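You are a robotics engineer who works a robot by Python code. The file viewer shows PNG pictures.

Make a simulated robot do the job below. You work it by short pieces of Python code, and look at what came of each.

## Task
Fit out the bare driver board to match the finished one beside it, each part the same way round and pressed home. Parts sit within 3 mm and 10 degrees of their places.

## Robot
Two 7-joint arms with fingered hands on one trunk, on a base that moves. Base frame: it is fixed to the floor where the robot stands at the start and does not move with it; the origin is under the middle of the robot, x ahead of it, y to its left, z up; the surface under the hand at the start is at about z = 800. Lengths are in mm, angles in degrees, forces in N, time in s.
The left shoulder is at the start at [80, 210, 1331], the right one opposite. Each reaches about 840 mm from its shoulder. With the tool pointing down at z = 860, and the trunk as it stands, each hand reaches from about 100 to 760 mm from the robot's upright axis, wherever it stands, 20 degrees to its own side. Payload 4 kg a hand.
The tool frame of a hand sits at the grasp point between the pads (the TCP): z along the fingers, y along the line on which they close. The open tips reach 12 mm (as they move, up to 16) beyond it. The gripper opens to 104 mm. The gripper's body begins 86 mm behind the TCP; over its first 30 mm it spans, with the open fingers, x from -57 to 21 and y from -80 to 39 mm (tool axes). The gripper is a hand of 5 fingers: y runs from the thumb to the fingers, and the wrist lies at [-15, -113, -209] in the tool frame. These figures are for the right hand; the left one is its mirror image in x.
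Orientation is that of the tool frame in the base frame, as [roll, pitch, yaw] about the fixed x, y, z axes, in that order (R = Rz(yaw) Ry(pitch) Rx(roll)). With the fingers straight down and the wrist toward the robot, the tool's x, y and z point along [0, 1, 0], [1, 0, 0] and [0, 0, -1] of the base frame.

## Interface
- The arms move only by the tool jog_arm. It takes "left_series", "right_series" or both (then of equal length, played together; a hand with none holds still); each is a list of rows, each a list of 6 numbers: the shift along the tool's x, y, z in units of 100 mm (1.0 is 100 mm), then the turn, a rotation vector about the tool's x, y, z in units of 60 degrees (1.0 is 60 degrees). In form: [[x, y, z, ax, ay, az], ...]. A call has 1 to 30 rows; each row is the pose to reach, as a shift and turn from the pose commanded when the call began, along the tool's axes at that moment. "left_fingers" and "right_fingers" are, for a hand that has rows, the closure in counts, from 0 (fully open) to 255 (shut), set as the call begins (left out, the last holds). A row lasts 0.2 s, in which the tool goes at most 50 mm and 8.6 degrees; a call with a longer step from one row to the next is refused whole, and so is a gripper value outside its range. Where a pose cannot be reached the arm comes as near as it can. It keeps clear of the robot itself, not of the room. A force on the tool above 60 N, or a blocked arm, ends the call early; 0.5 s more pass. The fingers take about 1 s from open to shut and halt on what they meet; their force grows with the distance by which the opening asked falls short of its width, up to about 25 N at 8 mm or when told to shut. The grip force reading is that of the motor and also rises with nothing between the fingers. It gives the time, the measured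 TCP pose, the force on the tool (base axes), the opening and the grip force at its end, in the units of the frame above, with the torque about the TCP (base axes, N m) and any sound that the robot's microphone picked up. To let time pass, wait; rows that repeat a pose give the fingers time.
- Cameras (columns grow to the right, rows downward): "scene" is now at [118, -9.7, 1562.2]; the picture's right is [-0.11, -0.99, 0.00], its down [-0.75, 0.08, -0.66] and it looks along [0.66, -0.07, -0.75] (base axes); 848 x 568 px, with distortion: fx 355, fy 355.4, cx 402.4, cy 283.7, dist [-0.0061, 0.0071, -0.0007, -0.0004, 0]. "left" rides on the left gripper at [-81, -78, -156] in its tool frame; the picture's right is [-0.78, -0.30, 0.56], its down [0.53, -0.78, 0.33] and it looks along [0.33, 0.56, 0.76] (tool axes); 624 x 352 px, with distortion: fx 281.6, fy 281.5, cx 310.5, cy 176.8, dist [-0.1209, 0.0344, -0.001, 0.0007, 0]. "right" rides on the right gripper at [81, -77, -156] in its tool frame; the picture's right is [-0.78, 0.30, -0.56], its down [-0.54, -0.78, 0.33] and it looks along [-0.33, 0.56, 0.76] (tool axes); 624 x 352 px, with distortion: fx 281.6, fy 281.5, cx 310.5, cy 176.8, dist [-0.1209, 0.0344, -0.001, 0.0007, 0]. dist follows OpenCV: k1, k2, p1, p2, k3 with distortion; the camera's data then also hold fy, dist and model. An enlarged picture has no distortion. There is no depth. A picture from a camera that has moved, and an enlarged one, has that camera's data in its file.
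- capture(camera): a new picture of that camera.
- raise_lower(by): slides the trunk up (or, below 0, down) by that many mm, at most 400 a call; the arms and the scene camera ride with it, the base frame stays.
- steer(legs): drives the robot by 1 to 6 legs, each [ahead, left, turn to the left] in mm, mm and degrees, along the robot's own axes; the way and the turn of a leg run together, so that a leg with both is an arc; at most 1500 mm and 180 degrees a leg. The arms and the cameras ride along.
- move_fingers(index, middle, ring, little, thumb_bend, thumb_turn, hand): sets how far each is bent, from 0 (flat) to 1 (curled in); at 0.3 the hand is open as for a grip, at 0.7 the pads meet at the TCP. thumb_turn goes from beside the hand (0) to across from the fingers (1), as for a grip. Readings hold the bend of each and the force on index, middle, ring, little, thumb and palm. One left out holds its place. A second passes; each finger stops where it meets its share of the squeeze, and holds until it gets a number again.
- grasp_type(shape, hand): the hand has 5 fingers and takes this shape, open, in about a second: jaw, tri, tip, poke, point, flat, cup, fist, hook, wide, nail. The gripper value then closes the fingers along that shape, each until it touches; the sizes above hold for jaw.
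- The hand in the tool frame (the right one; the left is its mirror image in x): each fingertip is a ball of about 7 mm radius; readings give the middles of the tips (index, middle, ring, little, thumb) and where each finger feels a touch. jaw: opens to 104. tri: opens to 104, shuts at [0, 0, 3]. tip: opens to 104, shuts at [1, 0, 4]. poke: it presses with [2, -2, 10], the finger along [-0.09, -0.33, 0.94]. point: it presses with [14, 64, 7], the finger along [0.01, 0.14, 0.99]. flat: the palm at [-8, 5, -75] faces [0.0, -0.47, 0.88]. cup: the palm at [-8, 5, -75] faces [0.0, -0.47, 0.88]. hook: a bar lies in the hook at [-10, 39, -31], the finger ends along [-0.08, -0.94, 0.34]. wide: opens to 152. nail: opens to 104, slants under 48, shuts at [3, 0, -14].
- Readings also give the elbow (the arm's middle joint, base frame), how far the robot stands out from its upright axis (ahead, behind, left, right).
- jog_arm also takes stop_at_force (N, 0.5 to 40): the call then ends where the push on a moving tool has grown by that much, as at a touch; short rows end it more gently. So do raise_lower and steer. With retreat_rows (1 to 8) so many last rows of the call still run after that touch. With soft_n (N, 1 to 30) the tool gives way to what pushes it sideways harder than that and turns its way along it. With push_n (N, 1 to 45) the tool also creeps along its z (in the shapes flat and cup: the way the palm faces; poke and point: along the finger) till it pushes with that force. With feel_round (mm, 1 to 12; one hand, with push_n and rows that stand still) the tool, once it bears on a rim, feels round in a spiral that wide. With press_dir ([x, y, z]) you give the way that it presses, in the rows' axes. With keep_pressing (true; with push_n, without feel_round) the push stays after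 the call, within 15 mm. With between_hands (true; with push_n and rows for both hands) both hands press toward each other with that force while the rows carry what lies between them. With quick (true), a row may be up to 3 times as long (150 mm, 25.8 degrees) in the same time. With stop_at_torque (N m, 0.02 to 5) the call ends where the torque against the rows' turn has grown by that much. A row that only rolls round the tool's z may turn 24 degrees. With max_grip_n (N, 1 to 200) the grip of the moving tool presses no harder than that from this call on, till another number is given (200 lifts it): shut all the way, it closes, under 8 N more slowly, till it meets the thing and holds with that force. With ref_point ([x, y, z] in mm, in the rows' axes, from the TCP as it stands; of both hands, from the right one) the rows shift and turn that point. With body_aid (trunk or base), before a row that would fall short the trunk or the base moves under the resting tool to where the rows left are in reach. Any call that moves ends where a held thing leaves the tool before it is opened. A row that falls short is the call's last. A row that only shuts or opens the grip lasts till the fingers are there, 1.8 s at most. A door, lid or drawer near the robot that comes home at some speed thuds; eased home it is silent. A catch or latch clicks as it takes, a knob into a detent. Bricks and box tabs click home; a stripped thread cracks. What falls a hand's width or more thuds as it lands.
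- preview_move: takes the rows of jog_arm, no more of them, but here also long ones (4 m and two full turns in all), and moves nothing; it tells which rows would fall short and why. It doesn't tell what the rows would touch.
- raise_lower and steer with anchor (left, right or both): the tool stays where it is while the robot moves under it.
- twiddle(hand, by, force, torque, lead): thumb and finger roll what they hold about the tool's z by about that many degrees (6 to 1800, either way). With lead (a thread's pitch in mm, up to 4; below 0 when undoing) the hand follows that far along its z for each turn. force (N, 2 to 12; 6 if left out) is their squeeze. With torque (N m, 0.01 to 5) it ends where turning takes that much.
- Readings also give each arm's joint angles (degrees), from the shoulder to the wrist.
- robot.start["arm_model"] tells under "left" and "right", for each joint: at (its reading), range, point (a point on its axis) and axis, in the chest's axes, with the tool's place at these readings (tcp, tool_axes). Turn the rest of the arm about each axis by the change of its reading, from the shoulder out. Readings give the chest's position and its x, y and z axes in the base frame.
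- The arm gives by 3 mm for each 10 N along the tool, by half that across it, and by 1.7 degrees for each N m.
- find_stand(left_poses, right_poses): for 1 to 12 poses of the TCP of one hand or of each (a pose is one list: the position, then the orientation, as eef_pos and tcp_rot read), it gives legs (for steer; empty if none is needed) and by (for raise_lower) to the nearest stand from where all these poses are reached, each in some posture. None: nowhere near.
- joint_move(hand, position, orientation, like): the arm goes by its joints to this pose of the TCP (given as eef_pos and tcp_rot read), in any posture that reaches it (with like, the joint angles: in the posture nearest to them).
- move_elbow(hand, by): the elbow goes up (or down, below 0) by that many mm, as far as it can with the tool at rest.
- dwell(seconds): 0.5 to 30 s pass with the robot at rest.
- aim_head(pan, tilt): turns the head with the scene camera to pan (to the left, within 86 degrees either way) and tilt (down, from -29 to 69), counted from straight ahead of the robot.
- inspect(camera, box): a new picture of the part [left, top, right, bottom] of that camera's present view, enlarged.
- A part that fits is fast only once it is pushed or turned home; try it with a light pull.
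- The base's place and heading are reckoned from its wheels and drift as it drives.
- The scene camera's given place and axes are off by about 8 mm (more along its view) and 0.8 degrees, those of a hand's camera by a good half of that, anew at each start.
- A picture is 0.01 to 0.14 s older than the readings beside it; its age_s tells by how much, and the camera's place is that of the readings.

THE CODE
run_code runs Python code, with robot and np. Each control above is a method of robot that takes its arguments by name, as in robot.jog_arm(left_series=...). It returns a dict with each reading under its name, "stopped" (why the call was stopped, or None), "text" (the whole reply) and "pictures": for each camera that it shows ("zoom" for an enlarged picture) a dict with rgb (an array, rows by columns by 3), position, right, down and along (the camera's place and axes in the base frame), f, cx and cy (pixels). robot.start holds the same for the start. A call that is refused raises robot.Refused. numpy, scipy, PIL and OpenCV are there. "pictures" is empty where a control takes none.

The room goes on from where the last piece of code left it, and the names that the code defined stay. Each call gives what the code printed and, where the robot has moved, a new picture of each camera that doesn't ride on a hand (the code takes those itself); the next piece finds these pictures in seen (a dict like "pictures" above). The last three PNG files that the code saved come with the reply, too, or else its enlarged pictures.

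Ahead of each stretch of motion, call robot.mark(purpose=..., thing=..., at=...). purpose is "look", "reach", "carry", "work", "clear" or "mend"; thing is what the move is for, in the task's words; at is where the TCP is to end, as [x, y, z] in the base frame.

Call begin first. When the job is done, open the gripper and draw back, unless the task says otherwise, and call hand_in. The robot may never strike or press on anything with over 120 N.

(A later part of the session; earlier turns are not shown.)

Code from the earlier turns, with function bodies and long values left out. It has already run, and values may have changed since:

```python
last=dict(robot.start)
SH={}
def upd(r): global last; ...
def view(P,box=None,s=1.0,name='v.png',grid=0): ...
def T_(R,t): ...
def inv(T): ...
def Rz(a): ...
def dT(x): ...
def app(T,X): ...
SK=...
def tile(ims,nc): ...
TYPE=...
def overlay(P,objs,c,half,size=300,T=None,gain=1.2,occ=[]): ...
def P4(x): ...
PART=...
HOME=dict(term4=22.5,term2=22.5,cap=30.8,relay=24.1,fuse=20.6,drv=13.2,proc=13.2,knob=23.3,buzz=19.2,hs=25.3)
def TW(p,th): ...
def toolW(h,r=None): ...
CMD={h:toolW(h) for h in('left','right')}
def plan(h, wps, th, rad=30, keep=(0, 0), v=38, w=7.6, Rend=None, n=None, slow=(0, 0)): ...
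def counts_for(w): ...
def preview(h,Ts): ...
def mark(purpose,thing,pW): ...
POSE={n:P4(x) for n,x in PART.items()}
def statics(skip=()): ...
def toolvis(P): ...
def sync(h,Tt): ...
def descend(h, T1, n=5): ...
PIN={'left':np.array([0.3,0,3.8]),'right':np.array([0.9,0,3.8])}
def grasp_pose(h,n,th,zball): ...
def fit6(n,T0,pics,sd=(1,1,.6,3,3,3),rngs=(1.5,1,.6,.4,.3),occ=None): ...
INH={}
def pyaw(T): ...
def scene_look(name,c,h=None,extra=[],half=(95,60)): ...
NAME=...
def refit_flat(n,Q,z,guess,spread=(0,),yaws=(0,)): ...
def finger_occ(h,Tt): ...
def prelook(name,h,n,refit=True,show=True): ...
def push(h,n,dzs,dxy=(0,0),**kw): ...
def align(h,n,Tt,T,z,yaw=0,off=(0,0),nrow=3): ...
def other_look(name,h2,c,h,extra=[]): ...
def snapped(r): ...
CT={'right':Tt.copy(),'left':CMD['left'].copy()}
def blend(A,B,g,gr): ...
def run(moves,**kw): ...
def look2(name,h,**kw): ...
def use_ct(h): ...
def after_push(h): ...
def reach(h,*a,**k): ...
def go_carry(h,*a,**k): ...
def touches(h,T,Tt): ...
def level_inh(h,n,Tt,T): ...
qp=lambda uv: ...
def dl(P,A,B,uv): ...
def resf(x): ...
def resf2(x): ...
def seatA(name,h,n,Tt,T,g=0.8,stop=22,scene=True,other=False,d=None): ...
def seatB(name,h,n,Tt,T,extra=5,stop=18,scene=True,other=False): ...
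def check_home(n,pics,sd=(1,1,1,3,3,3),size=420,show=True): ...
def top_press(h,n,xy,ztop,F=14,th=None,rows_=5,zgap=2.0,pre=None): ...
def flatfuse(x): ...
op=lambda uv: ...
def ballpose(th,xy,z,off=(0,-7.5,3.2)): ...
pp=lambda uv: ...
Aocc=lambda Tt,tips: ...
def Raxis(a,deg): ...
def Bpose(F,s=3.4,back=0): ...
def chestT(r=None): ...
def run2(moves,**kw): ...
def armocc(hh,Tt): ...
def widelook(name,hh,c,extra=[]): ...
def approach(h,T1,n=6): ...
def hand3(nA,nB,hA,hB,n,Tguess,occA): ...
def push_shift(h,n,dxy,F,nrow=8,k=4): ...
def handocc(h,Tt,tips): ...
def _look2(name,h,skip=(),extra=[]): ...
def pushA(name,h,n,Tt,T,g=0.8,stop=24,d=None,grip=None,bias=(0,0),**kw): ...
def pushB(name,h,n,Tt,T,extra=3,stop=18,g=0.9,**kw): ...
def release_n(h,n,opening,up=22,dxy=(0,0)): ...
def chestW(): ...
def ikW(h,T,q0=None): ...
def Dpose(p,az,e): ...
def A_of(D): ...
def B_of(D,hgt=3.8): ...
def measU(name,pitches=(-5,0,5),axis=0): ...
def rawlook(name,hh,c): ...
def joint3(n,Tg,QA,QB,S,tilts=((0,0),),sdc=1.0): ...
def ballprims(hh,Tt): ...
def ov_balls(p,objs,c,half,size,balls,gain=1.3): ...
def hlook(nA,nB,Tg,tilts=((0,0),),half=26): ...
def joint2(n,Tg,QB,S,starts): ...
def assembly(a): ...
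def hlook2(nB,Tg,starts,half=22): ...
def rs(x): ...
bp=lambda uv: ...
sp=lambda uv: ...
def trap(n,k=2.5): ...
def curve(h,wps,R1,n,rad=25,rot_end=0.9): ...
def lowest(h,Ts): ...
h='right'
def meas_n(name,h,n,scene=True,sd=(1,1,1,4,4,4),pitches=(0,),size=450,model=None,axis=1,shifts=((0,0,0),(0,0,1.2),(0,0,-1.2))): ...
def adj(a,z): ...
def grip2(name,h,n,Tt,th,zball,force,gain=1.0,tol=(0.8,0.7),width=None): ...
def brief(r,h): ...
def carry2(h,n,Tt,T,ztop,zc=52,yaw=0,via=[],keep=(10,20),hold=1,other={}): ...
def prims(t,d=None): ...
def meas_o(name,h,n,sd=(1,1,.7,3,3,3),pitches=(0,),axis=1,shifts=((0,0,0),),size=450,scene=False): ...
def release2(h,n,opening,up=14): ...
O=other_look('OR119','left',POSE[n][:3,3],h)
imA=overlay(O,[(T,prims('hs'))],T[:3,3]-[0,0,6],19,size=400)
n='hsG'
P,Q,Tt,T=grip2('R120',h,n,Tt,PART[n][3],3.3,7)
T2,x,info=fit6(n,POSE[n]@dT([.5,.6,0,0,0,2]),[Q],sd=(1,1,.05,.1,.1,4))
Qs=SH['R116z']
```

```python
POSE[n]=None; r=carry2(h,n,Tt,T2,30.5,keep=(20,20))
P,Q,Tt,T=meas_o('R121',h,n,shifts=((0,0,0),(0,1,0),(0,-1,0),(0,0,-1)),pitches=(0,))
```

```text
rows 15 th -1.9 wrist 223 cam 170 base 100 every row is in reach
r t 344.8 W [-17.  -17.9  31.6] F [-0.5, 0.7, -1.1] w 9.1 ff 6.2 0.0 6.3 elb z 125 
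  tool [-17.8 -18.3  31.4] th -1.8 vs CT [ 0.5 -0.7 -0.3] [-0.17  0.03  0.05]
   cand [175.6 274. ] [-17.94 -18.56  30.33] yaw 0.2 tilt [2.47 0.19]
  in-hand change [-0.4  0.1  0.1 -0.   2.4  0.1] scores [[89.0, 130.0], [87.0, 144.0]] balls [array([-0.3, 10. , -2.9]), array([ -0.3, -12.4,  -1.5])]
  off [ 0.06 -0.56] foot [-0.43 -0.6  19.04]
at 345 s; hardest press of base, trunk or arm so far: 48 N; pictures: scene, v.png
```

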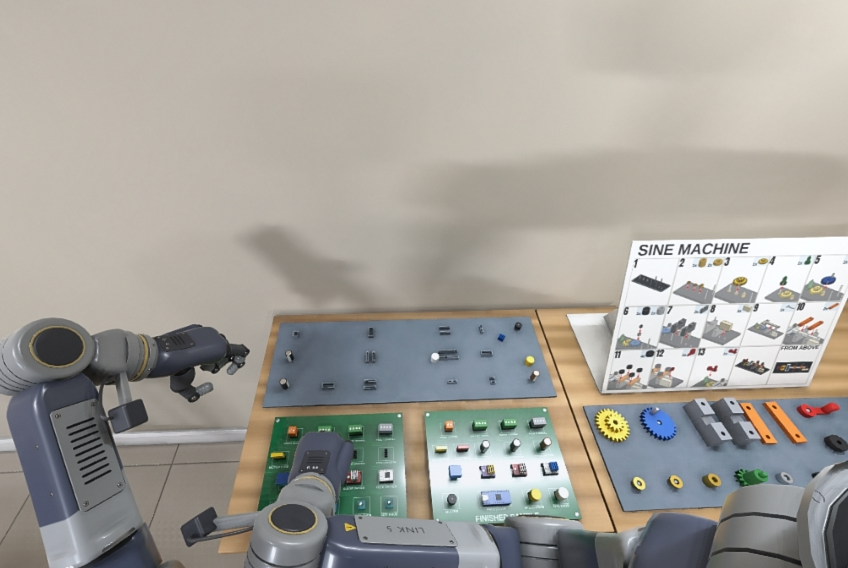

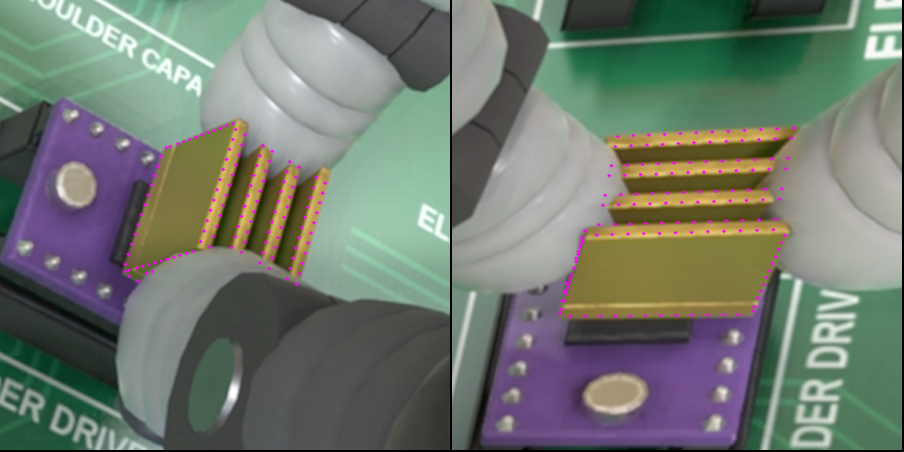

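```python
def hs_press(name,h,n,Tt,T):
    f=(app(T,[0,0,-11.3])+T[:3,3])/2-[*SK[n],0]; sync(h,Tt); CT[h]=Tt.copy(); INH[h]=inv(Tt)@T; d=app(T,[0,0,-11.3])[2]-14.2
    r=push(h,n,[0.5,d*0.4,d*0.8,d+1,d+2.7,d+4,d+4],-0.8*f[:2],stop_at_force=12)
    if r['stopped']: after_push(h)
    print('SNAP' if snapped(r) else 'no snap'); return (snapped(r),)+meas_o(name,h,n,shifts=((0,0,0),(0,0,1),(0,0,2),(0,0,-1)))
ok,P,Q,Tt,T=hs_press('R122',h,n,Tt,T)
```

```text
r t 346.4 W [-17.  -16.1  25.2] F [-1.5, -1.5, 4.2] w 9.7 ff 6.5 0.0 7.4 elb z 127 ['heard: snap']
   tips [0.9, 9.7, 4.0] [0.5, -12.1, 2.7] mean F None
SNAP
  tool [-18.  -16.8  25.3] th -1.9 vs CT [-0.4  1.   2.7] [ 0.06  0.12 -0.01]
   cand [183.7 268. ] [-17.95 -17.01  25.46] yaw 0.4 tilt [2.56 2.31]
  in-hand change [ 0.1  0.1  1.3 -2.2 -0.   0.2] scores [[90.0, 124.0], [93.0, 144.0]] balls [array([-0.4, 10.1, -3.8]), array([ -0.9, -11.8,  -3.4])]
  off [0.05 0.99] foot [-0.46  0.53 14.18]
at 346 s; hardest press of base, trunk or arm so far: 48 N; pictures: scene, v.png
```

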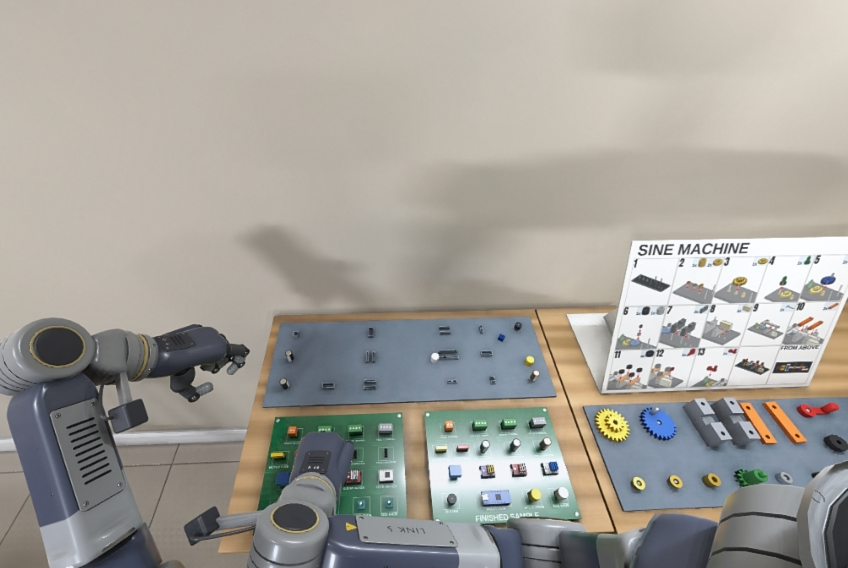

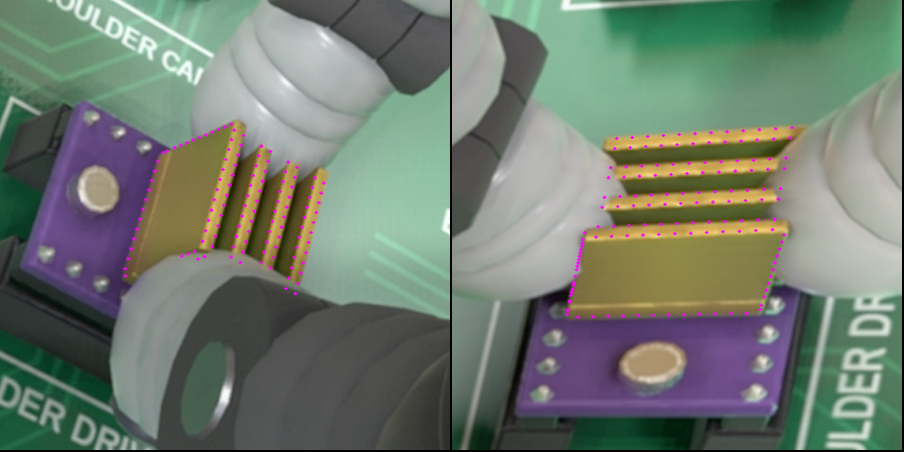

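```python
r=release2(h,n,21)
O=other_look('OR123','left',POSE[n][:3,3],h); O['occ']=[]; T=check_home(n,[O],show=False); imA=overlay(O,[(T,prims('hs'))],T[:3,3]-[0,0,6],19,size=400)
n='hsB'; G=grasp_pose(h,n,PART[n][3],5); print('wrist',app(G,[-15,-113,-209]).round(),ikW('right',G))
r=reach(h,n,PART[n][3],5.0,21,zc=58)
P,Q,Tt=prelook('R123',h,n,show=False)
view(tile([imA,overlay(Q,[(POSE[n],prims('hs'))],POSE[n][:3,3]-[0,0,4],22,size=400,occ=Q['occ'])],2))
```

```text
r t 347.7 W [-18.9 -17.   39.3] F [-1.0, 0.8, -0.3] w 19.6 ff 0.1 0.1 0.0 elb z 125 
  home check hsG [-0.18  0.88  0.46 -2.3   2.83  0.15] [[112.0, 154.0]]
wrist [434. 189. 218.] ([19, 26, 7, 75, 33, -90, -73], np.float64(0.0), 25, [327.0, -82.0, 142.0], [434.0, 188.0, 218.0])
r t 352.0 W [332.4 244.3   8.9] F [0.0, 0.1, 1.0] w 21.6 ff 0.0 0.0 0.0 elb z 142 
  tool [333.8 244.2  10.3] th 54.7 vs CT [0.8 2.4 1.8] [ 0.44 -0.01  0.09]
  refit d [ 0.87 -0.3  -0.27] inl 0.96 n 115
  pinch centre in part [2.19 1.71 1.26] tips [-0.1, 18.8, 3.6] [-0.5, -18.7, 3.3]
at 352 s; hardest press of base, trunk or arm so far: 48 N; pictures: scene, t.png, v.png
```

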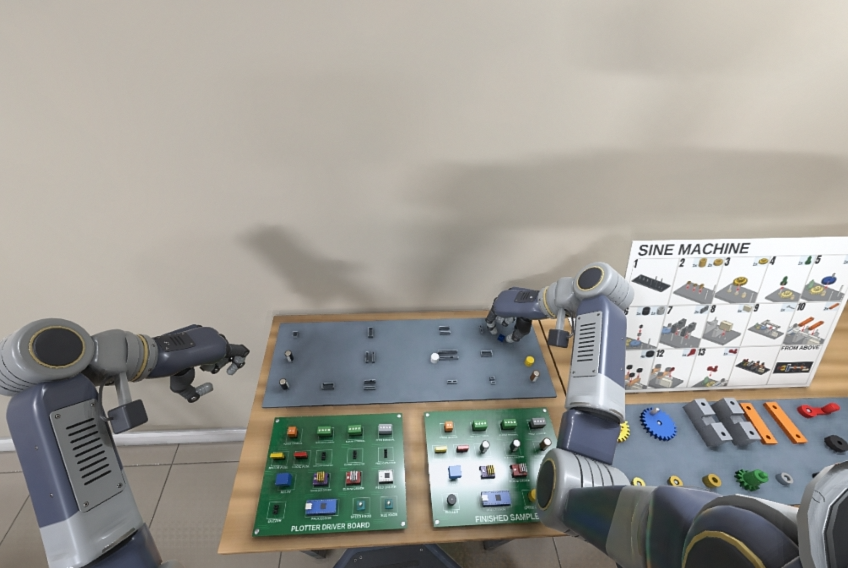

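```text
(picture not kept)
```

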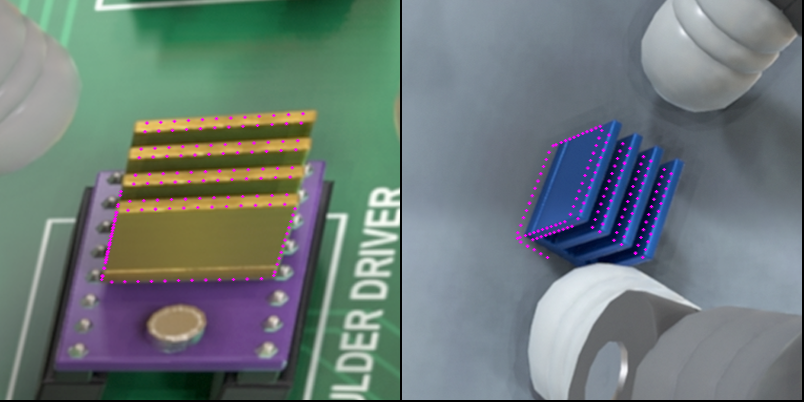

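```python
def refit_here(name,h,n,P,Q,Tt,zw=0.5,spread=(-1.5,0,1.5)):
    # height from vision and readings together; the part is then fitted flat at its known height
    zr=0.5*(toolW(h)[2,3]+CT[h][2,3]); dz=zw*(zr-Tt[2,3]); Q=dict(Q); Q['T']=Q['T'].copy(); C=Q['T'][:3,3].copy(); v=POSE[n][:3,3]-C
    Q['T'][:3,3]+=v*dz/v[2]; Tt=toolvis(Q); Q['occ']=[(Tt,[(a,b,c-1) for a,b,c in finger_occ(h,Tt)[0][1]])]
    refit_flat(n,Q,PART[n][2],PART[n][[0,1,3]],spread=spread); print('  dz %.2f'%dz,'pinch centre in part',app(inv(POSE[n])@Tt,PIN[h]).round(2))
    view(overlay(Q,[(POSE[n],prims(TYPE[n]))],POSE[n][:3,3]-[0,0,4],20,size=450,gain=1.6,occ=Q['occ'])); return Q,Tt
Q,Tt=refit_here('R123',h,n,P,Q,Tt)
```

```text
refit hsB ((np.float64(107.95603684953267), np.int64(150)), array([333.95, 241.99,   5.54,  54.76]))
  dz -0.44 pinch centre in part [1.45 0.98 0.82]
at 352 s; hardest press of base, trunk or arm so far: 48 N; pictures: v.png
```

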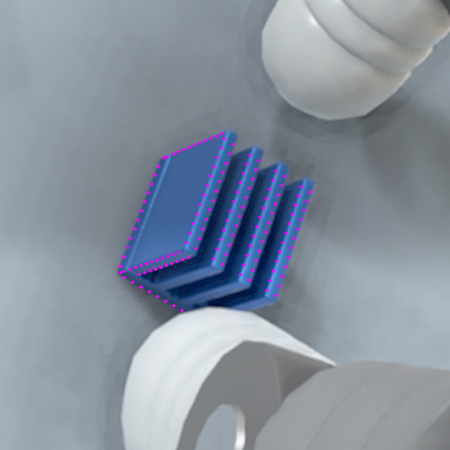

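```python
P,Q,Tt,T=grip2('R124',h,n,Tt,PART[n][3],3.0,7,tol=(1.0,1.0))
print(last['right_fingertips'])
```

```text
r t 352.7 W [333.7 242.1   6.1] F [-0.5, 0.2, 1.0] w 21.6 ff 0.1 0.0 0.1 elb z 140 
  tool [333.5 241.3   6.5] th 54.7 vs CT [-0.2 -1.2 -0. ] [-0.08  0.07 -0.01]
  pinch error (tool axes) [ 1.29 -0.62  0.01] F [-0.5, 0.2, 1.0]
r t 353.2 W [333.7 243.3   6.3] F [-0.1, -0.7, 2.1] w 21.4 ff 0.6 0.1 1.0 elb z 143 
  tool [333.5 241.9   6.5] th 54.7 vs CT [-0.4 -1.2  0. ] [-0.04 -0.   -0.02]
  pinch error (tool axes) [ 0.85 -0.24 -0.03]
r t 353.9 W [333.9 243.4   6.7] F [0.4, 0.1, 3.5] w 7.7 ff 1.4 0.1 3.1 elb z 143 
  tool [333.6 242.1   6.8] th 54.7 vs CT [-0.3 -1.1  0.3] [-0.04  0.   -0.  ]
  moved [ 0.   0.7  0.1 -0.4  1.9 -0.3] score [ 88. 117.]
   touch [[-2.2, 7.9, -5.3], None, [-2.9, -13.6, -10.0]]
  balls [array([-1.1, 11.8, -2.2]), array([ -0.5, -13.2,  -2.9])]
[[0.9, 12.1, 3.4], [-9.2, -4.2, -46.9], [-25.5, -7.6, -55.2], [-35.5, -8.1, -62.3], [0.5, -12.9, 4.0]]
at 354 s; hardest press of base, trunk or arm so far: 48 N; pictures: scene, g.png
```

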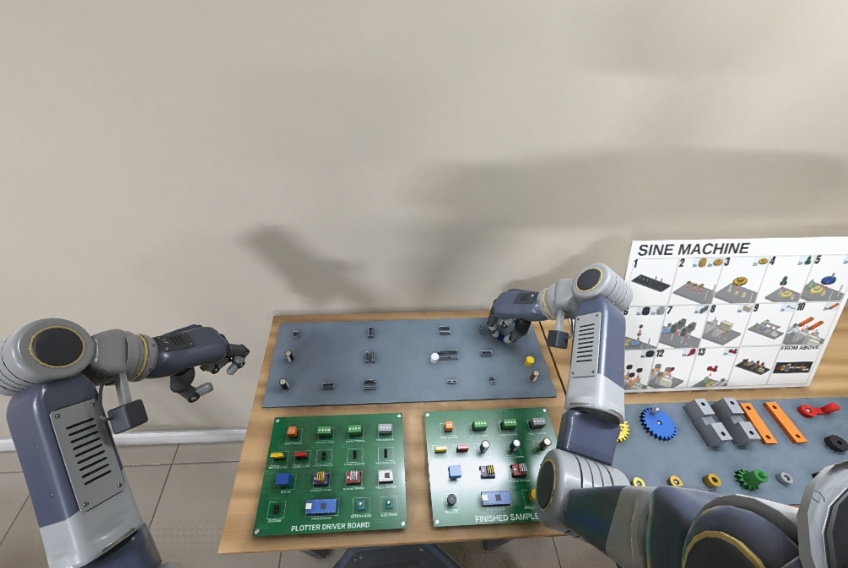

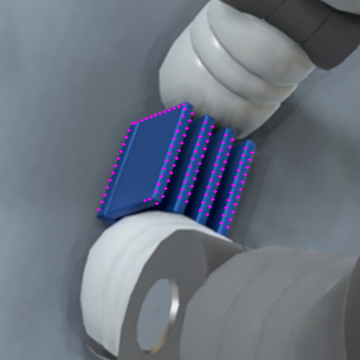

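```python
INH[h]=inv(Tt)@T; use_ct(h); T0=CMD[h].copy(); POSE[n]=None
L=[T_(T0[:3,:3],T0[:3,3]+[0,0,z]) for z in(1.0,1.2,1.4,5,12)]; mark('carry',NAME[n],L[-1][:3,3])
r=run2({h:(L,None)}); print(r['right_fingertips'],r.get('right_touch'))
assert not r['stopped'] and r['right_finger forces'][0]>3
P,Q,Tt,T=meas_n('R125',h,n,scene=False,sd=(1,1,.4,3,3,3),shifts=((0,0,0),(0,1,0),(0,-1,0),(1,0,0),(-1,0,0)))
b=[app(inv(T)@Tt,last[h+'_fingertips'][i]) for i in(0,4)]; assert max(abs(b[0][0]),abs(b[1][0]))<3
r=carry2(h,n,Tt,T,30.5,keep=(15,20))
P,Q,Tt,T=meas_o('R126',h,n,shifts=((0,0,0),(0,1,0),(0,-1,0),(0,0,-1),(1,0,0),(-1,0,0)),pitches=(0,))
```

```text
r t 355.6 W [333.8 242.9  17.9] F [-0.3, 0.1, 0.7] w 8.9 ff 6.2 0.1 6.3 elb z 141 
[[0.9, 9.7, 4.2], [-8.7, -3.1, -58.2], [-24.8, -6.2, -65.1], [-37.1, -6.2, -69.4], [-0.1, -12.3, 2.4]] [[1.0, 6.0, 3.8], None, None, None, [-0.1, -5.7, 2.6]]
  tool [333.8 241.5  18.3] th 54.7 vs CT [-0.  -1.7 -0.2] [-0.26  0.05 -0.02]
   cand [ 89. 107.] [333.42 242.01  17.34] yaw 56.9 tilt [-0.49  3.92]
   cand [ 88.7 107. ] [333.39 242.08  17.26] yaw 56.8 tilt [-0.65  4.02]
  in-hand change [ 0.1  0.3  0.2 -2.2  0.8  2.5] scores [[89.0, 107.0]] balls [array([-0.6,  9.3, -2.9]), array([ -0.6, -12.8,  -2. ])]
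  off [247.42 260.01] foot [247.51 259.24   6.07]
  rows 17 th -2.2 wrist 235 cam 180 base 112 every row is in reach
r t 359.3 W [ 84.8 -18.   31.7] F [0.1, 0.4, 0.1] w 7.9 ff 6.8 0.1 6.8 elb z 130 
  tool [ 85.3 -18.8  30.8] th -2.0 vs CT [-0.4 -0.2 -0.6] [-0.25 -0.19  0.14]
   not in view 594.4843923065994 -26.09764652146083
   cand [ 94.5 119. ] [ 84.52 -18.57  30.54] yaw -1.8 tilt [-0.93  0.32]
  in-hand change [-1.1 -0.4  0.7 -0.1 -0.7 -1.9] scores [[94.0, 119.0]] balls [array([ 0.3,  9.8, -2.2]), array([  0.1, -11. ,  -3.2])]
  off [-1.48 -0.57] foot [-1.3  -0.63 19.24]
at 359 s; hardest press of base, trunk or arm so far: 48 N; pictures: scene, v.png
```

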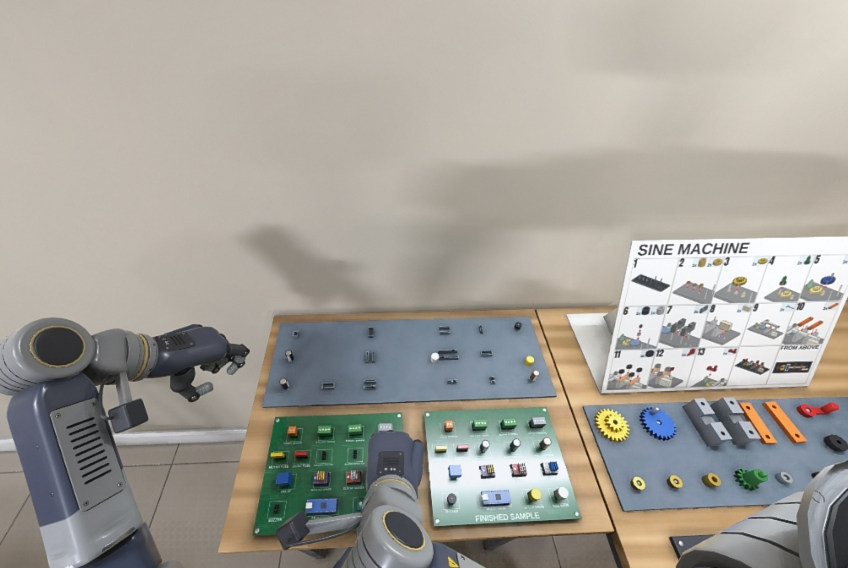

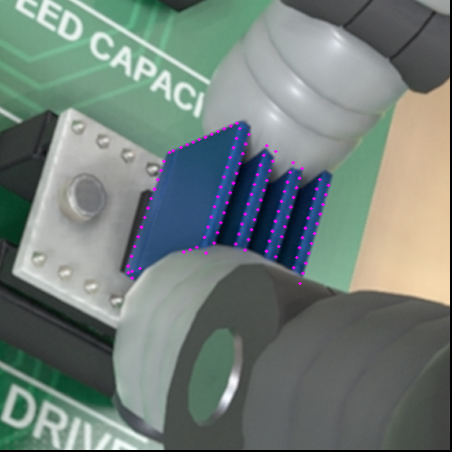

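```python
Tb=blend(T,Tt@INH[h],0.5,0.5); print(Tb[:3,3])
ok,P,Q,Tt,T=hs_press('R127',h,n,Tt,Tb)
```

```text
[ 85.05 -18.39  30.21]
r t 360.9 W [ 86.2 -18.3  24.8] F [-0.3, -0.9, 6.5] w 7.9 ff 7.3 0.1 7.9 elb z 132 ['heard: snap']
   tips [0.6, 9.9, 2.9] [0.0, -11.8, 2.9] mean F None
SNAP
  tool [ 85.7 -18.   25.2] th -2.1 vs CT [-0.3  0.5  3.1] [ 0.11  0.17 -0.01]
   not in view 591.2067176881992 -19.61153592075965
   cand [102.2 138. ] [ 85.03 -17.76  26.64] yaw -1.9 tilt [0.61 2.85]
  in-hand change [-0.4 -0.2  2.  -2.7  0.9 -1. ] scores [[102.0, 138.0]] balls [array([ 0.3,  9.9, -3.4]), array([  0.8, -11.7,  -5.4])]
  off [-0.97  0.24] foot [-1.09 -0.33 15.35]
at 361 s; hardest press of base, trunk or arm so far: 48 N; pictures: scene, v.png
```

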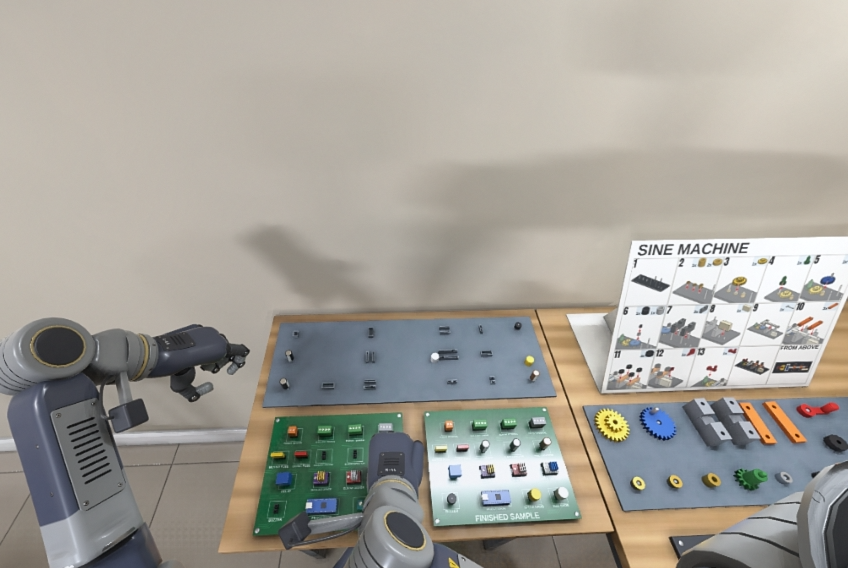

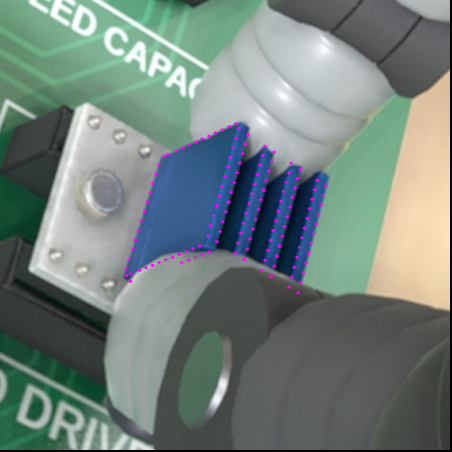

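```python
r=release2(h,n,21,up=32)
n='knobW'; mark('reach',NAME[n],POSE[n][:3,3])
r=upd(robot.grasp_type(shape='tri',hand='right')); print(r['right_fingertips'],r['right_gripper_width'])
print([(p[1].round(1),p[2].round(1)) for T_x,pr,nm in statics(()) if 'h4' in nm for p in pr],[T_x[:3,3] for T_x,pr,nm in statics(()) if 'h4' in nm])
use_ct(h); G=TW([0,0,0],45); G[:3,3]=np.r_[POSE[n][:2,3],22]-G[:3,:3]@np.array([-1.5,-1,3.5]); p=CMD[h][:3,3]
Ts=plan(h,[[G[0,3],G[1,3],58],G[:3,3]],45,rad=22,keep=(0,20),slow=(0,5)); print(len(Ts),lowest(h,Ts),preview(h,Ts)[:30])
r=run2({h:(Ts+[Ts[-1]],counts_for(26))}); print(r['right_fingertips'])
P,Q,Tt=prelook('R128',h,n,show=False)
S=scene_look('SR128',np.array([20,0,0.]),h); S['occ']=[]
for k in('hsG','hsS','hsB'): check_home(k,[S],show=False)
view(tile([overlay(P,[(POSE[n],prims('knob'))],POSE[n][:3,3]+[0,0,5],36,size=560,occ=Q['occ']),overlay(S,[],np.array([32,-18,15.]),72,size=560)],2))
```

```text
r t 362.2 W [ 85.6 -18.2  57.1] F [-0.6, 0.0, -0.2] w 20.0 ff 0.0 0.1 0.0 elb z 125 
[[7.6, 54.0, 3.6], [-8.8, 53.9, 4.3], [-25.1, -7.5, -55.9], [-36.0, -7.7, -62.3], [0.0, -57.9, 2.0]] 94.8
[(array([-20. ,  -9.9,  -8. ]), array([20. , -5.1,  0. ])), (array([-20. ,   5.1,  -8. ]), array([20. ,  9.9,  0. ]))] [array([214.8, 205.3,   2.2])]
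13 wrist 234 cam 181 base 111 every row is in reach
right fi
r t 366.1 W [184.6 196.2  27.9] F [0.0, 0.6, 0.3] w 26.3 ff 0.0 0.0 0.0 elb z 124 
[[9.1, 20.0, 3.3], [-9.4, 20.5, 4.5], [-24.8, -6.8, -54.5], [-36.0, -7.7, -62.3], [0.1, -20.8, 2.6]]
  tool [184.7 195.4  27.7] th 44.9 vs CT [ 0.3 -0.2  2.2] [ 0.06  0.19 -0.14]
  refit d [ 0.05  0.9  -0.  ] inl 0.94 n 48
  pinch centre in part [-1.43 -2.23 15.31] tips [9.1, 20.0, 3.3] [0.1, -20.8, 2.6]
  home check hsG [-0.03  0.69  0.2  -1.07  0.18  0.42] [[125.0, 154.0]]
  home check hsS [-0.05 -0.12  0.06  0.71 -0.16 -0.63] [[127.0, 154.0]]
  home check hsB [ 0.05 -0.58 -0.08 -1.03  0.26 -0.13] [[115.0, 154.0]]
at 366 s; hardest press of base, trunk or arm so far: 48 N; pictures: scene, t.png, v.png
```

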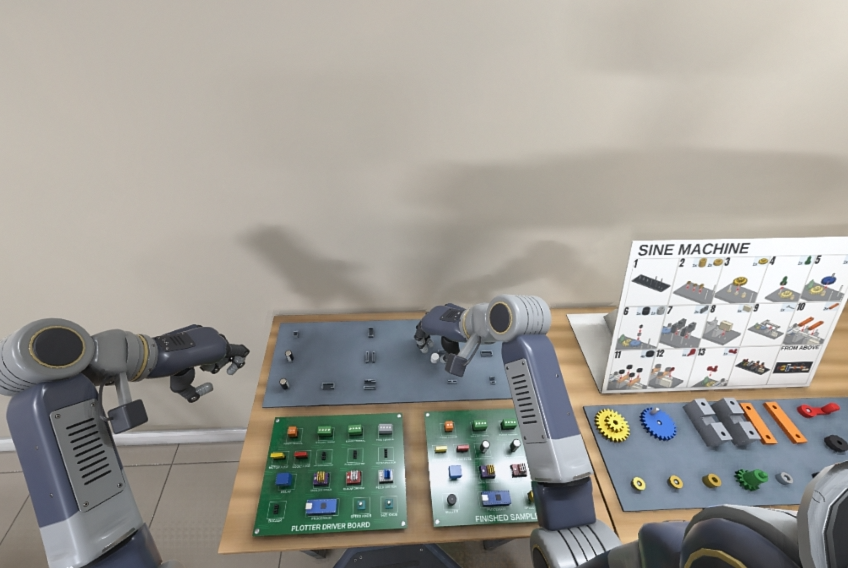

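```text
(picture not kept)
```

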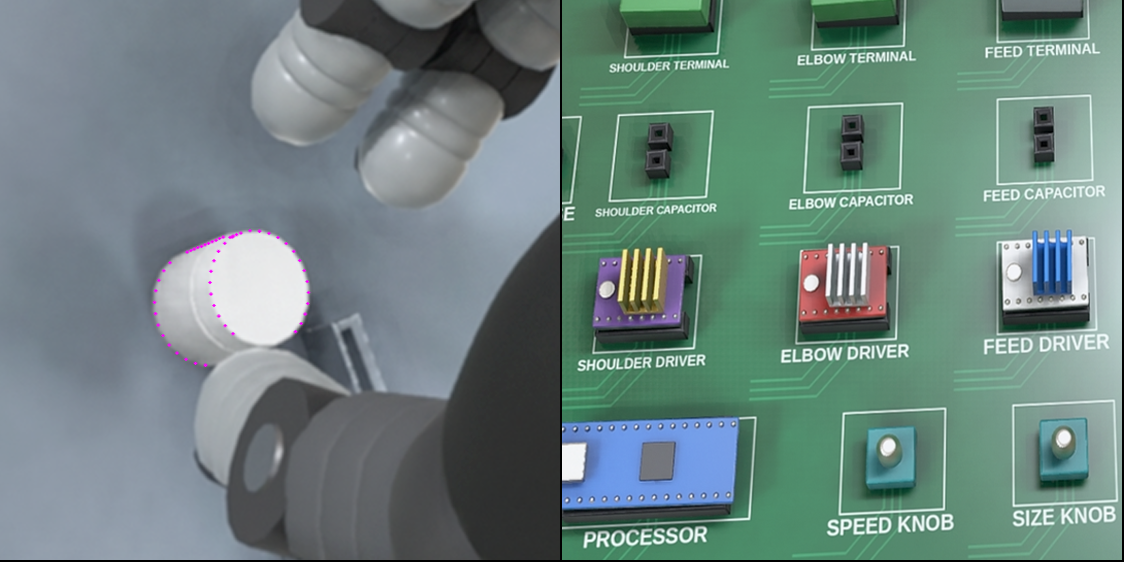

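```python
_handocc1=handocc
def handocc(h,Tt,tips):
    o=_handocc1(h,Tt,tips)
    if tips[1][2]>-10:
        S=o[0][1]; m=np.array(tips[1]); sx=1 if h=='right' else -1
        S=S[:42]+[('sph',m+np.array([0,14,-18])*s,7.8+1.2*s) for s in np.linspace(0,1,7)]+[('sph',m+np.array([0,14,-18])+(np.array([-10*sx,32,-55.])-m-np.array([0,14,-18]))*s,9+3*s) for s in np.linspace(0,1,7)]+S[56:]
        return [(Tt,S)]
    return o
def finger_occ(h,Tt):
    S_=handocc(h,Tt,last[h+'_fingertips'])[0][1]; return [(Tt,S_[:14]+S_[21:35]+(S_[42:49] if last[h+'_fingertips'][1][2]>-10 else []))]
PIN['right']=np.array([0,1.6,3.5])
sync(h,Tt); CT[h]=blend(CT[h],Tt,.6,.6); G=grasp_pose(h,n,40,4.2); mark('reach',NAME[n],G[:3,3])
r=run2({h:(descend(h,G,5)+[G],None)})
P,Q,Tt=prelook('R129',h,n,show=False)
P,Q,Tt,T=grip2('R130',h,n,Tt,40,3.9,8,tol=(1.3,1.0)); print(last['right_fingertips'],last['right_finger forces'])
```

```text
r t 367.5 W [187.9 194.7   7.1] F [-0.9, 0.6, 0.8] w 26.3 ff 0.5 0.1 0.0 elb z 118 
  tool [187.  194.9   6.5] th 39.8 vs CT [-0.2 -0.7 -1.1] [-0.08 -0.07 -0.22]
  refit d [ 0.09  0.08 -0.  ] inl 0.94 n 70
  pinch centre in part [-0.31 -0.76 -5.89] tips [9.1, 20.0, 3.3] [0.1, -20.8, 2.6]
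r t 368.3 W [188.2 199.    7.7] F [0.2, -0.1, 1.0] w 26.3 ff 0.0 0.0 0.1 elb z 119 
  tool [188.  196.3   7.9] th 39.8 vs CT [0.7 0.5 0.3] [-0.16 -0.09 -0.21]
  pinch error (tool axes) [-0.95 -0.02 -0.5 ] F [0.2, -0.1, 1.0]
r t 369.6 W [187.7 199.1   7.8] F [0.5, 1.0, 0.3] w 11.2 ff 2.2 1.2 2.4 elb z 119 
  tool [187.3 196.4   8.4] th 40.0 vs CT [-0.3  0.4  0.7] [-0.11 -0.07  0.  ]
  moved [ 0.1 -1.5  0.  -0.8  0.4 -0. ] score [43. 56.]
   touch [[-7.2, 2.9, -5.1], [5.5, 11.6, -4.4], [5.6, -5.3, -2.8]]
  balls [array([-13.1,   3.6,  -4.4]), array([10.9, -9.9, -4.1])]
[[9.1, 11.0, 3.9], [-9.3, 9.2, 2.6], [-24.7, -7.2, -55.7], [-36.0, -7.7, -62.3], [-0.6, -14.7, 3.6]] [2.2, 1.2, 0.1, 0.1, 2.4, 0.0]
at 370 s; hardest press of base, trunk or arm so far: 48 N; pictures: scene, t.png, g.png
```

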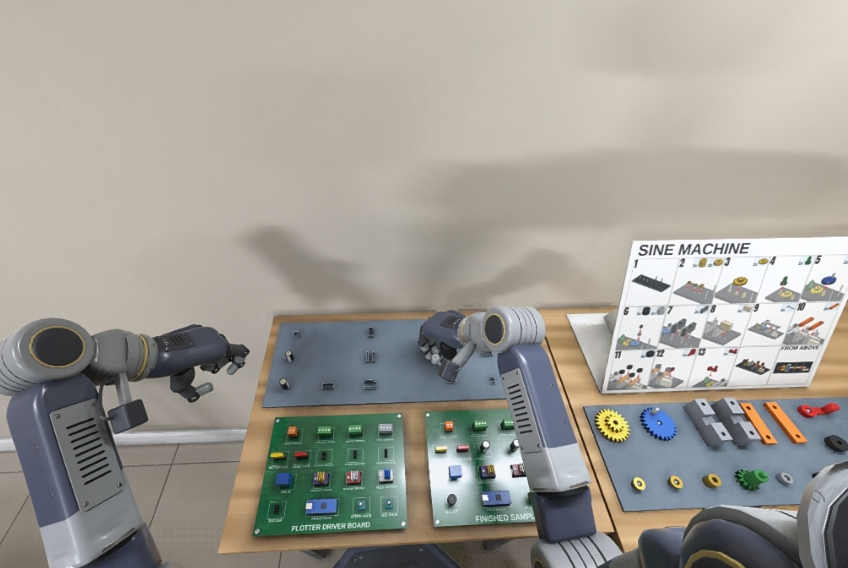

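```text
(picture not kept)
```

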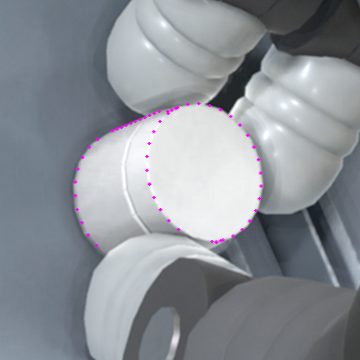

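```python
T[:3,:3]=Rz(PART[n][3]); INH[h]=inv(Tt)@T; use_ct(h); T0=CMD[h].copy(); POSE[n]=None
L=[T_(T0[:3,:3],T0[:3,3]+[0,0,z]) for z in(0,0.3,3,10)]; mark('carry',NAME[n],L[-1][:3,3])
r=run2({h:(L,None)}); print(r['right_fingertips'],r['right_finger forces'])
assert not r['stopped'] and r['right_finger forces'][4]>3
r=carry2(h,n,None,None,38.5,yaw=PART[n][3]+50,zc=56)
print(r['right_fingertips'],r['right_finger forces'])
P,Q,Tt,T=meas_n('R131',h,n,sd=(1,1,.7,3,3,3),shifts=((0,0,0),(1,0,0),(-1,0,0),(0,1,0),(0,-1,0)),size=520)
```

```text
r t 371.5 W [189.1 196.7  18. ] F [-0.1, 0.2, 0.1] w 9.8 ff 3.4 1.8 4.8 elb z 121 
[[9.1, 11.0, 3.9], [-9.3, 8.8, 2.9], [-25.1, -4.3, -64.9], [-37.5, -6.0, -70.3], [-0.3, -12.8, 1.5]] [3.4, 1.8, 0.0, 0.1, 4.8, 0.0]
  rows 14 th 90.0 wrist 234 cam 181 base 111 every row is in reach
r t 375.4 W [ 89.6 -54.2  37.4] F [0.3, 0.4, -0.2] w 9.2 ff 3.4 1.4 4.3 elb z 140 
[[9.1, 11.0, 3.9], [-9.3, 9.1, 3.1], [-25.1, -4.3, -64.9], [-37.5, -6.0, -70.3], [-0.3, -12.8, 1.5]] [3.4, 1.4, 0.1, 0.0, 4.3, 0.0]
  tool [ 89.  -54.5  37.2] th 89.9 vs CT [ 1.1  0.2 -0.8] [ 0.06  0.12 -0.07]
   cand [55. 86.] [ 88.29 -56.13  38.53] yaw 50.0 tilt [-4.36 -0.02]
   cand [54.2 85. ] [ 88.29 -56.13  38.53] yaw 50.0 tilt [-4.32 -0.02]
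  in-hand change [-0.8  0.5  0.8 -3.5 -2.9  0. ] scores [[40.0, 47.0], [15.0, 39.0]] balls [array([-12.6,   3.4,  -4.4]), array([10. , -8.9, -3.8])]
  off [ 0.29 -0.13] foot [ 1.39 -0.12 24.07]
at 375 s; hardest press of base, trunk or arm so far: 48 N; pictures: scene, v.png
```

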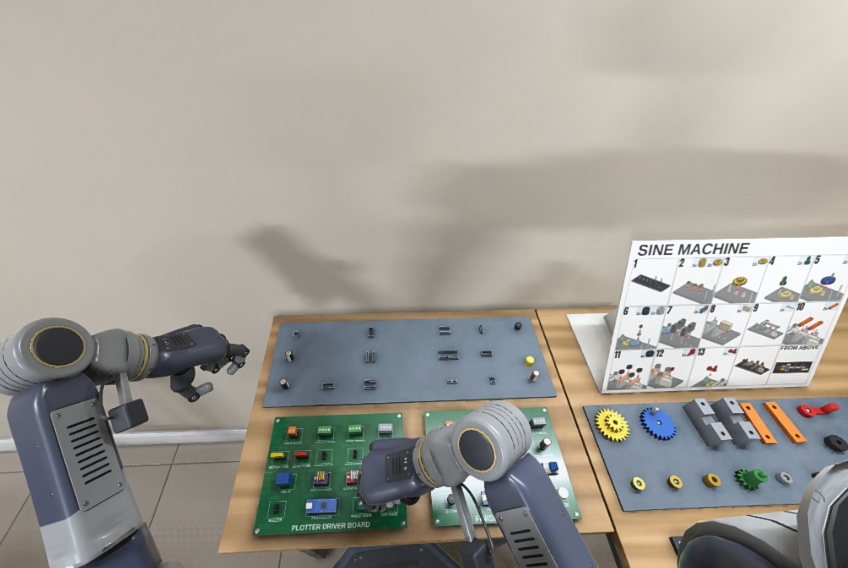

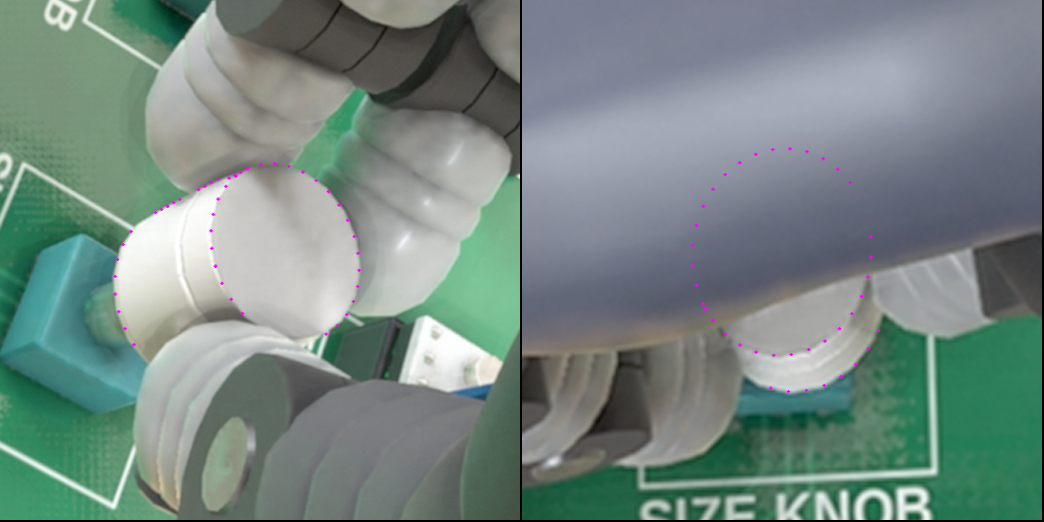

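```python
KS=((0,0,0),(.7,0,0),(-.7,0,0),(0,.7,0),(0,-.7,0),(0,0,.7),(0,0,-.7))
r=align(h,n,Tt,T,36.6,yaw=pyaw(T))
P,Q,Tt,T=meas_n('R132',h,n,sd=(1,1,.7,3,3,3),shifts=KS,size=520)
print([(nm,T_x[:3,3],pr) for T_x,pr,nm in statics(()) if 'knob' in nm and not nm.startswith('x_')])
```

```text
r t 376.4 W [ 89.  -53.8  35.3] F [0.4, -0.4, -0.4] w 9.2 ff 3.5 1.4 4.2 elb z 145 
  tool [ 88.  -54.2  35.4] th 89.9 vs CT [ 0.   0.3 -0.3] [ 0.16  0.11 -0.16]
   cand [53.2 90. ] [ 87.17 -55.68  36.5 ] yaw 49.9 tilt [ 0.07 -0.15]
   cand [53. 90.] [ 87.17 -55.68  36.5 ] yaw 49.9 tilt [ 0.08 -0.14]
  in-hand change [-0.   0.2 -0.3  0.1  0.   0. ] scores [[38.0, 46.0], [15.0, 44.0]] balls [array([-12.6,   3.1,  -4.1]), array([10. , -9.2, -3.5])]
  off [-0.83  0.32] foot [-0.85  0.36 22.  ]
[('knobY', array([378.42, 183.34,   8.58]), [('cyl', array([0, 0]), (-3.0, 0, 7.54), 'tv'), ('cyl', array([0, 0]), (-14.52, -3.0, 7.9), 'vb')]), ('s_knobY', array([ 45., -56.,   0.]), [('box', array([-6., -6.,  0.]), array([6., 6., 7.]), 'tvb')]), ('s_knobW', array([ 88., -56.,   0.]), [('box', array([-6., -6.,  0.]), array([6., 6., 7.]), 'tvb')])]
at 376 s; hardest press of base, trunk or arm so far: 48 N; pictures: scene, v.png
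```

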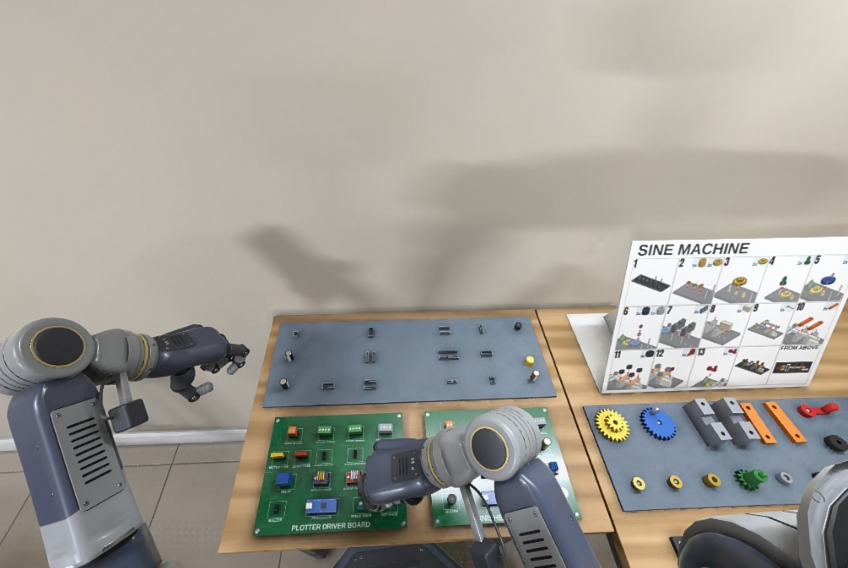

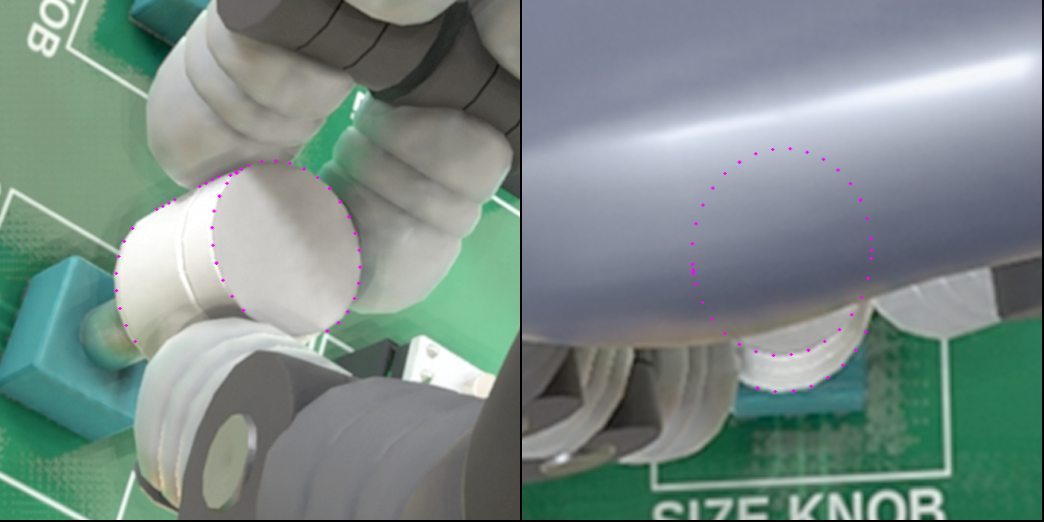

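```python
ok,P,Q,Tt,T=pushA('R133',h,n,Tt,T,g=0.9,stop=12,grip=18,shifts=KS+((0,0,2),(0,0,4)),size=520); print(last['right_fingertips'],last['right_finger forces'])
```

```text
r t 378.2 W [ 89.5 -52.8  22.3] F [-0.3, -0.3, -0.2] w 8.2 ff 6.8 3.2 9.8 elb z 148 
  tool [ 89.2 -54.5  22.5] th 89.9 vs CT [ 0.5  0.  -0. ] [-0.01  0.05  0.02]
   cand [43.8 75. ] [ 87.92 -55.7   23.89] yaw 49.9 tilt [-0.11  1.61]
   cand [43.8 76. ] [ 87.93 -55.7   23.91] yaw 49.9 tilt [-0.06  1.61]
  in-hand change [-0.1  0.6  0.3 -1.3  1.2  0. ] scores [[29.0, 39.0], [14.0, 36.0]] balls [array([-11. ,   2.2,  -4.8]), array([ 9.9, -8.9, -3.9])]
  off [-0.08  0.3 ] foot [-0.05 -0.11  9.4 ]
no snap
[[8.3, 9.8, 4.0], [-8.8, 8.9, 4.3], [-25.0, -4.3, -64.6], [-37.5, -6.0, -70.3], [-0.6, -12.0, 1.6]] [6.8, 3.2, 0.0, 0.1, 9.8, 0.0]
at 378 s; hardest press of base, trunk or arm so far: 48 N; pictures: scene, v.png
```

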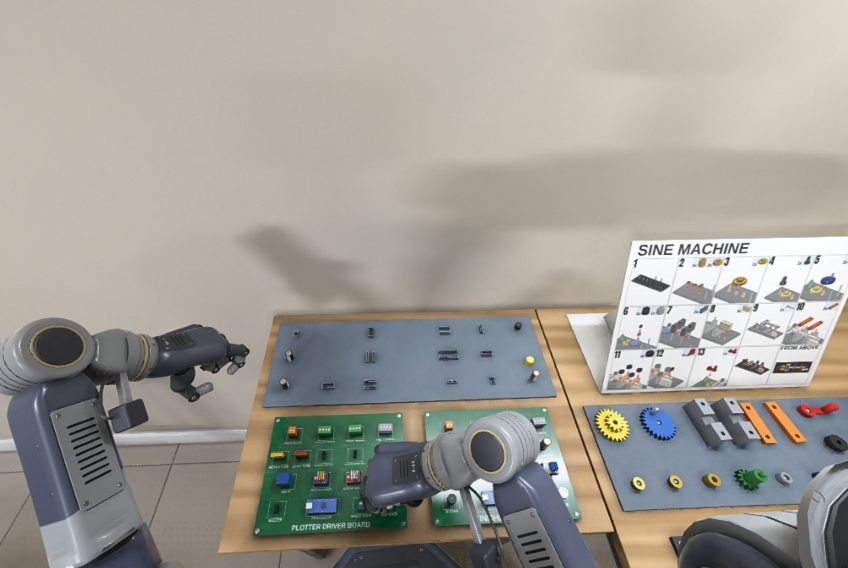

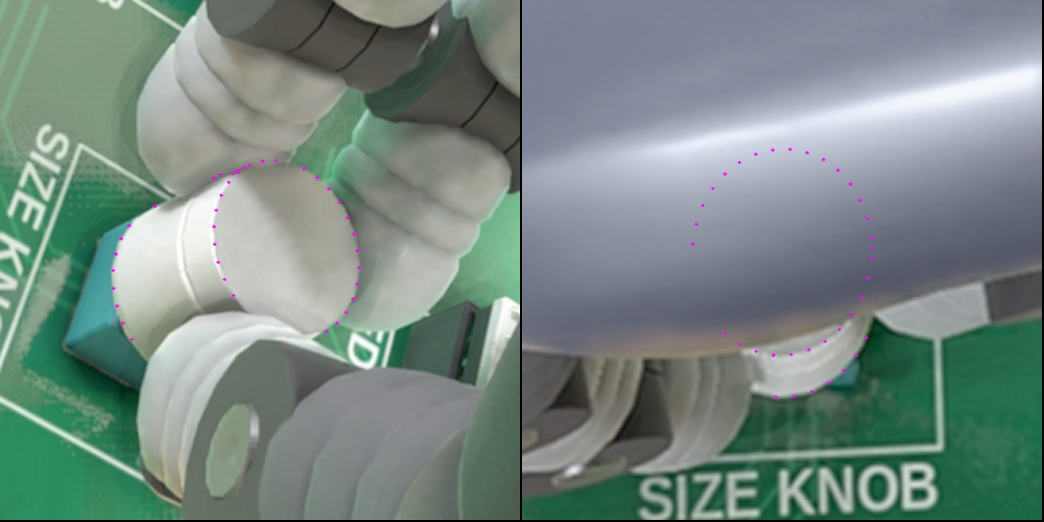

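```python
ok,P,Q,Tt,T=pushB('R134',h,n,Tt,T,extra=5,stop=12,g=0.5,shifts=KS+((0,0,2),),size=520)
```

```text
r t 379.4 W [ 90.4 -53.7  20.1] F [-0.5, 0.0, 8.9] w 8.3 ff 14.8 11.6 17.6 elb z 147 ['heard: snap']
   tips [7.7, 11.2, 3.5] [-1.1, -11.4, 2.4] mean F None
  tool [ 89.3 -54.5  20.2] th 90.0 vs CT [0.3 0.2 3.2] [0.12 0.23 0.08]
   cand [48.8 91. ] [ 88.   -55.55  23.31] yaw 50.0 tilt [-0.46  1.75]
   cand [48.7 92. ] [ 88.05 -55.58  23.39] yaw 50.0 tilt [-0.29  1.68]
  in-hand change [ 0.1  0.   1.8 -0.6 -0.1 -0. ] scores [[37.0, 49.0], [12.0, 42.0]] balls [array([-11.5,   3.7,  -5.9]), array([ 9.8, -8. , -6.5])]
  off [-0.    0.45] foot [0.11 0.01 8.82]
SNAP
at 379 s; hardest press of base, trunk or arm so far: 48 N; pictures: scene, v.png
```

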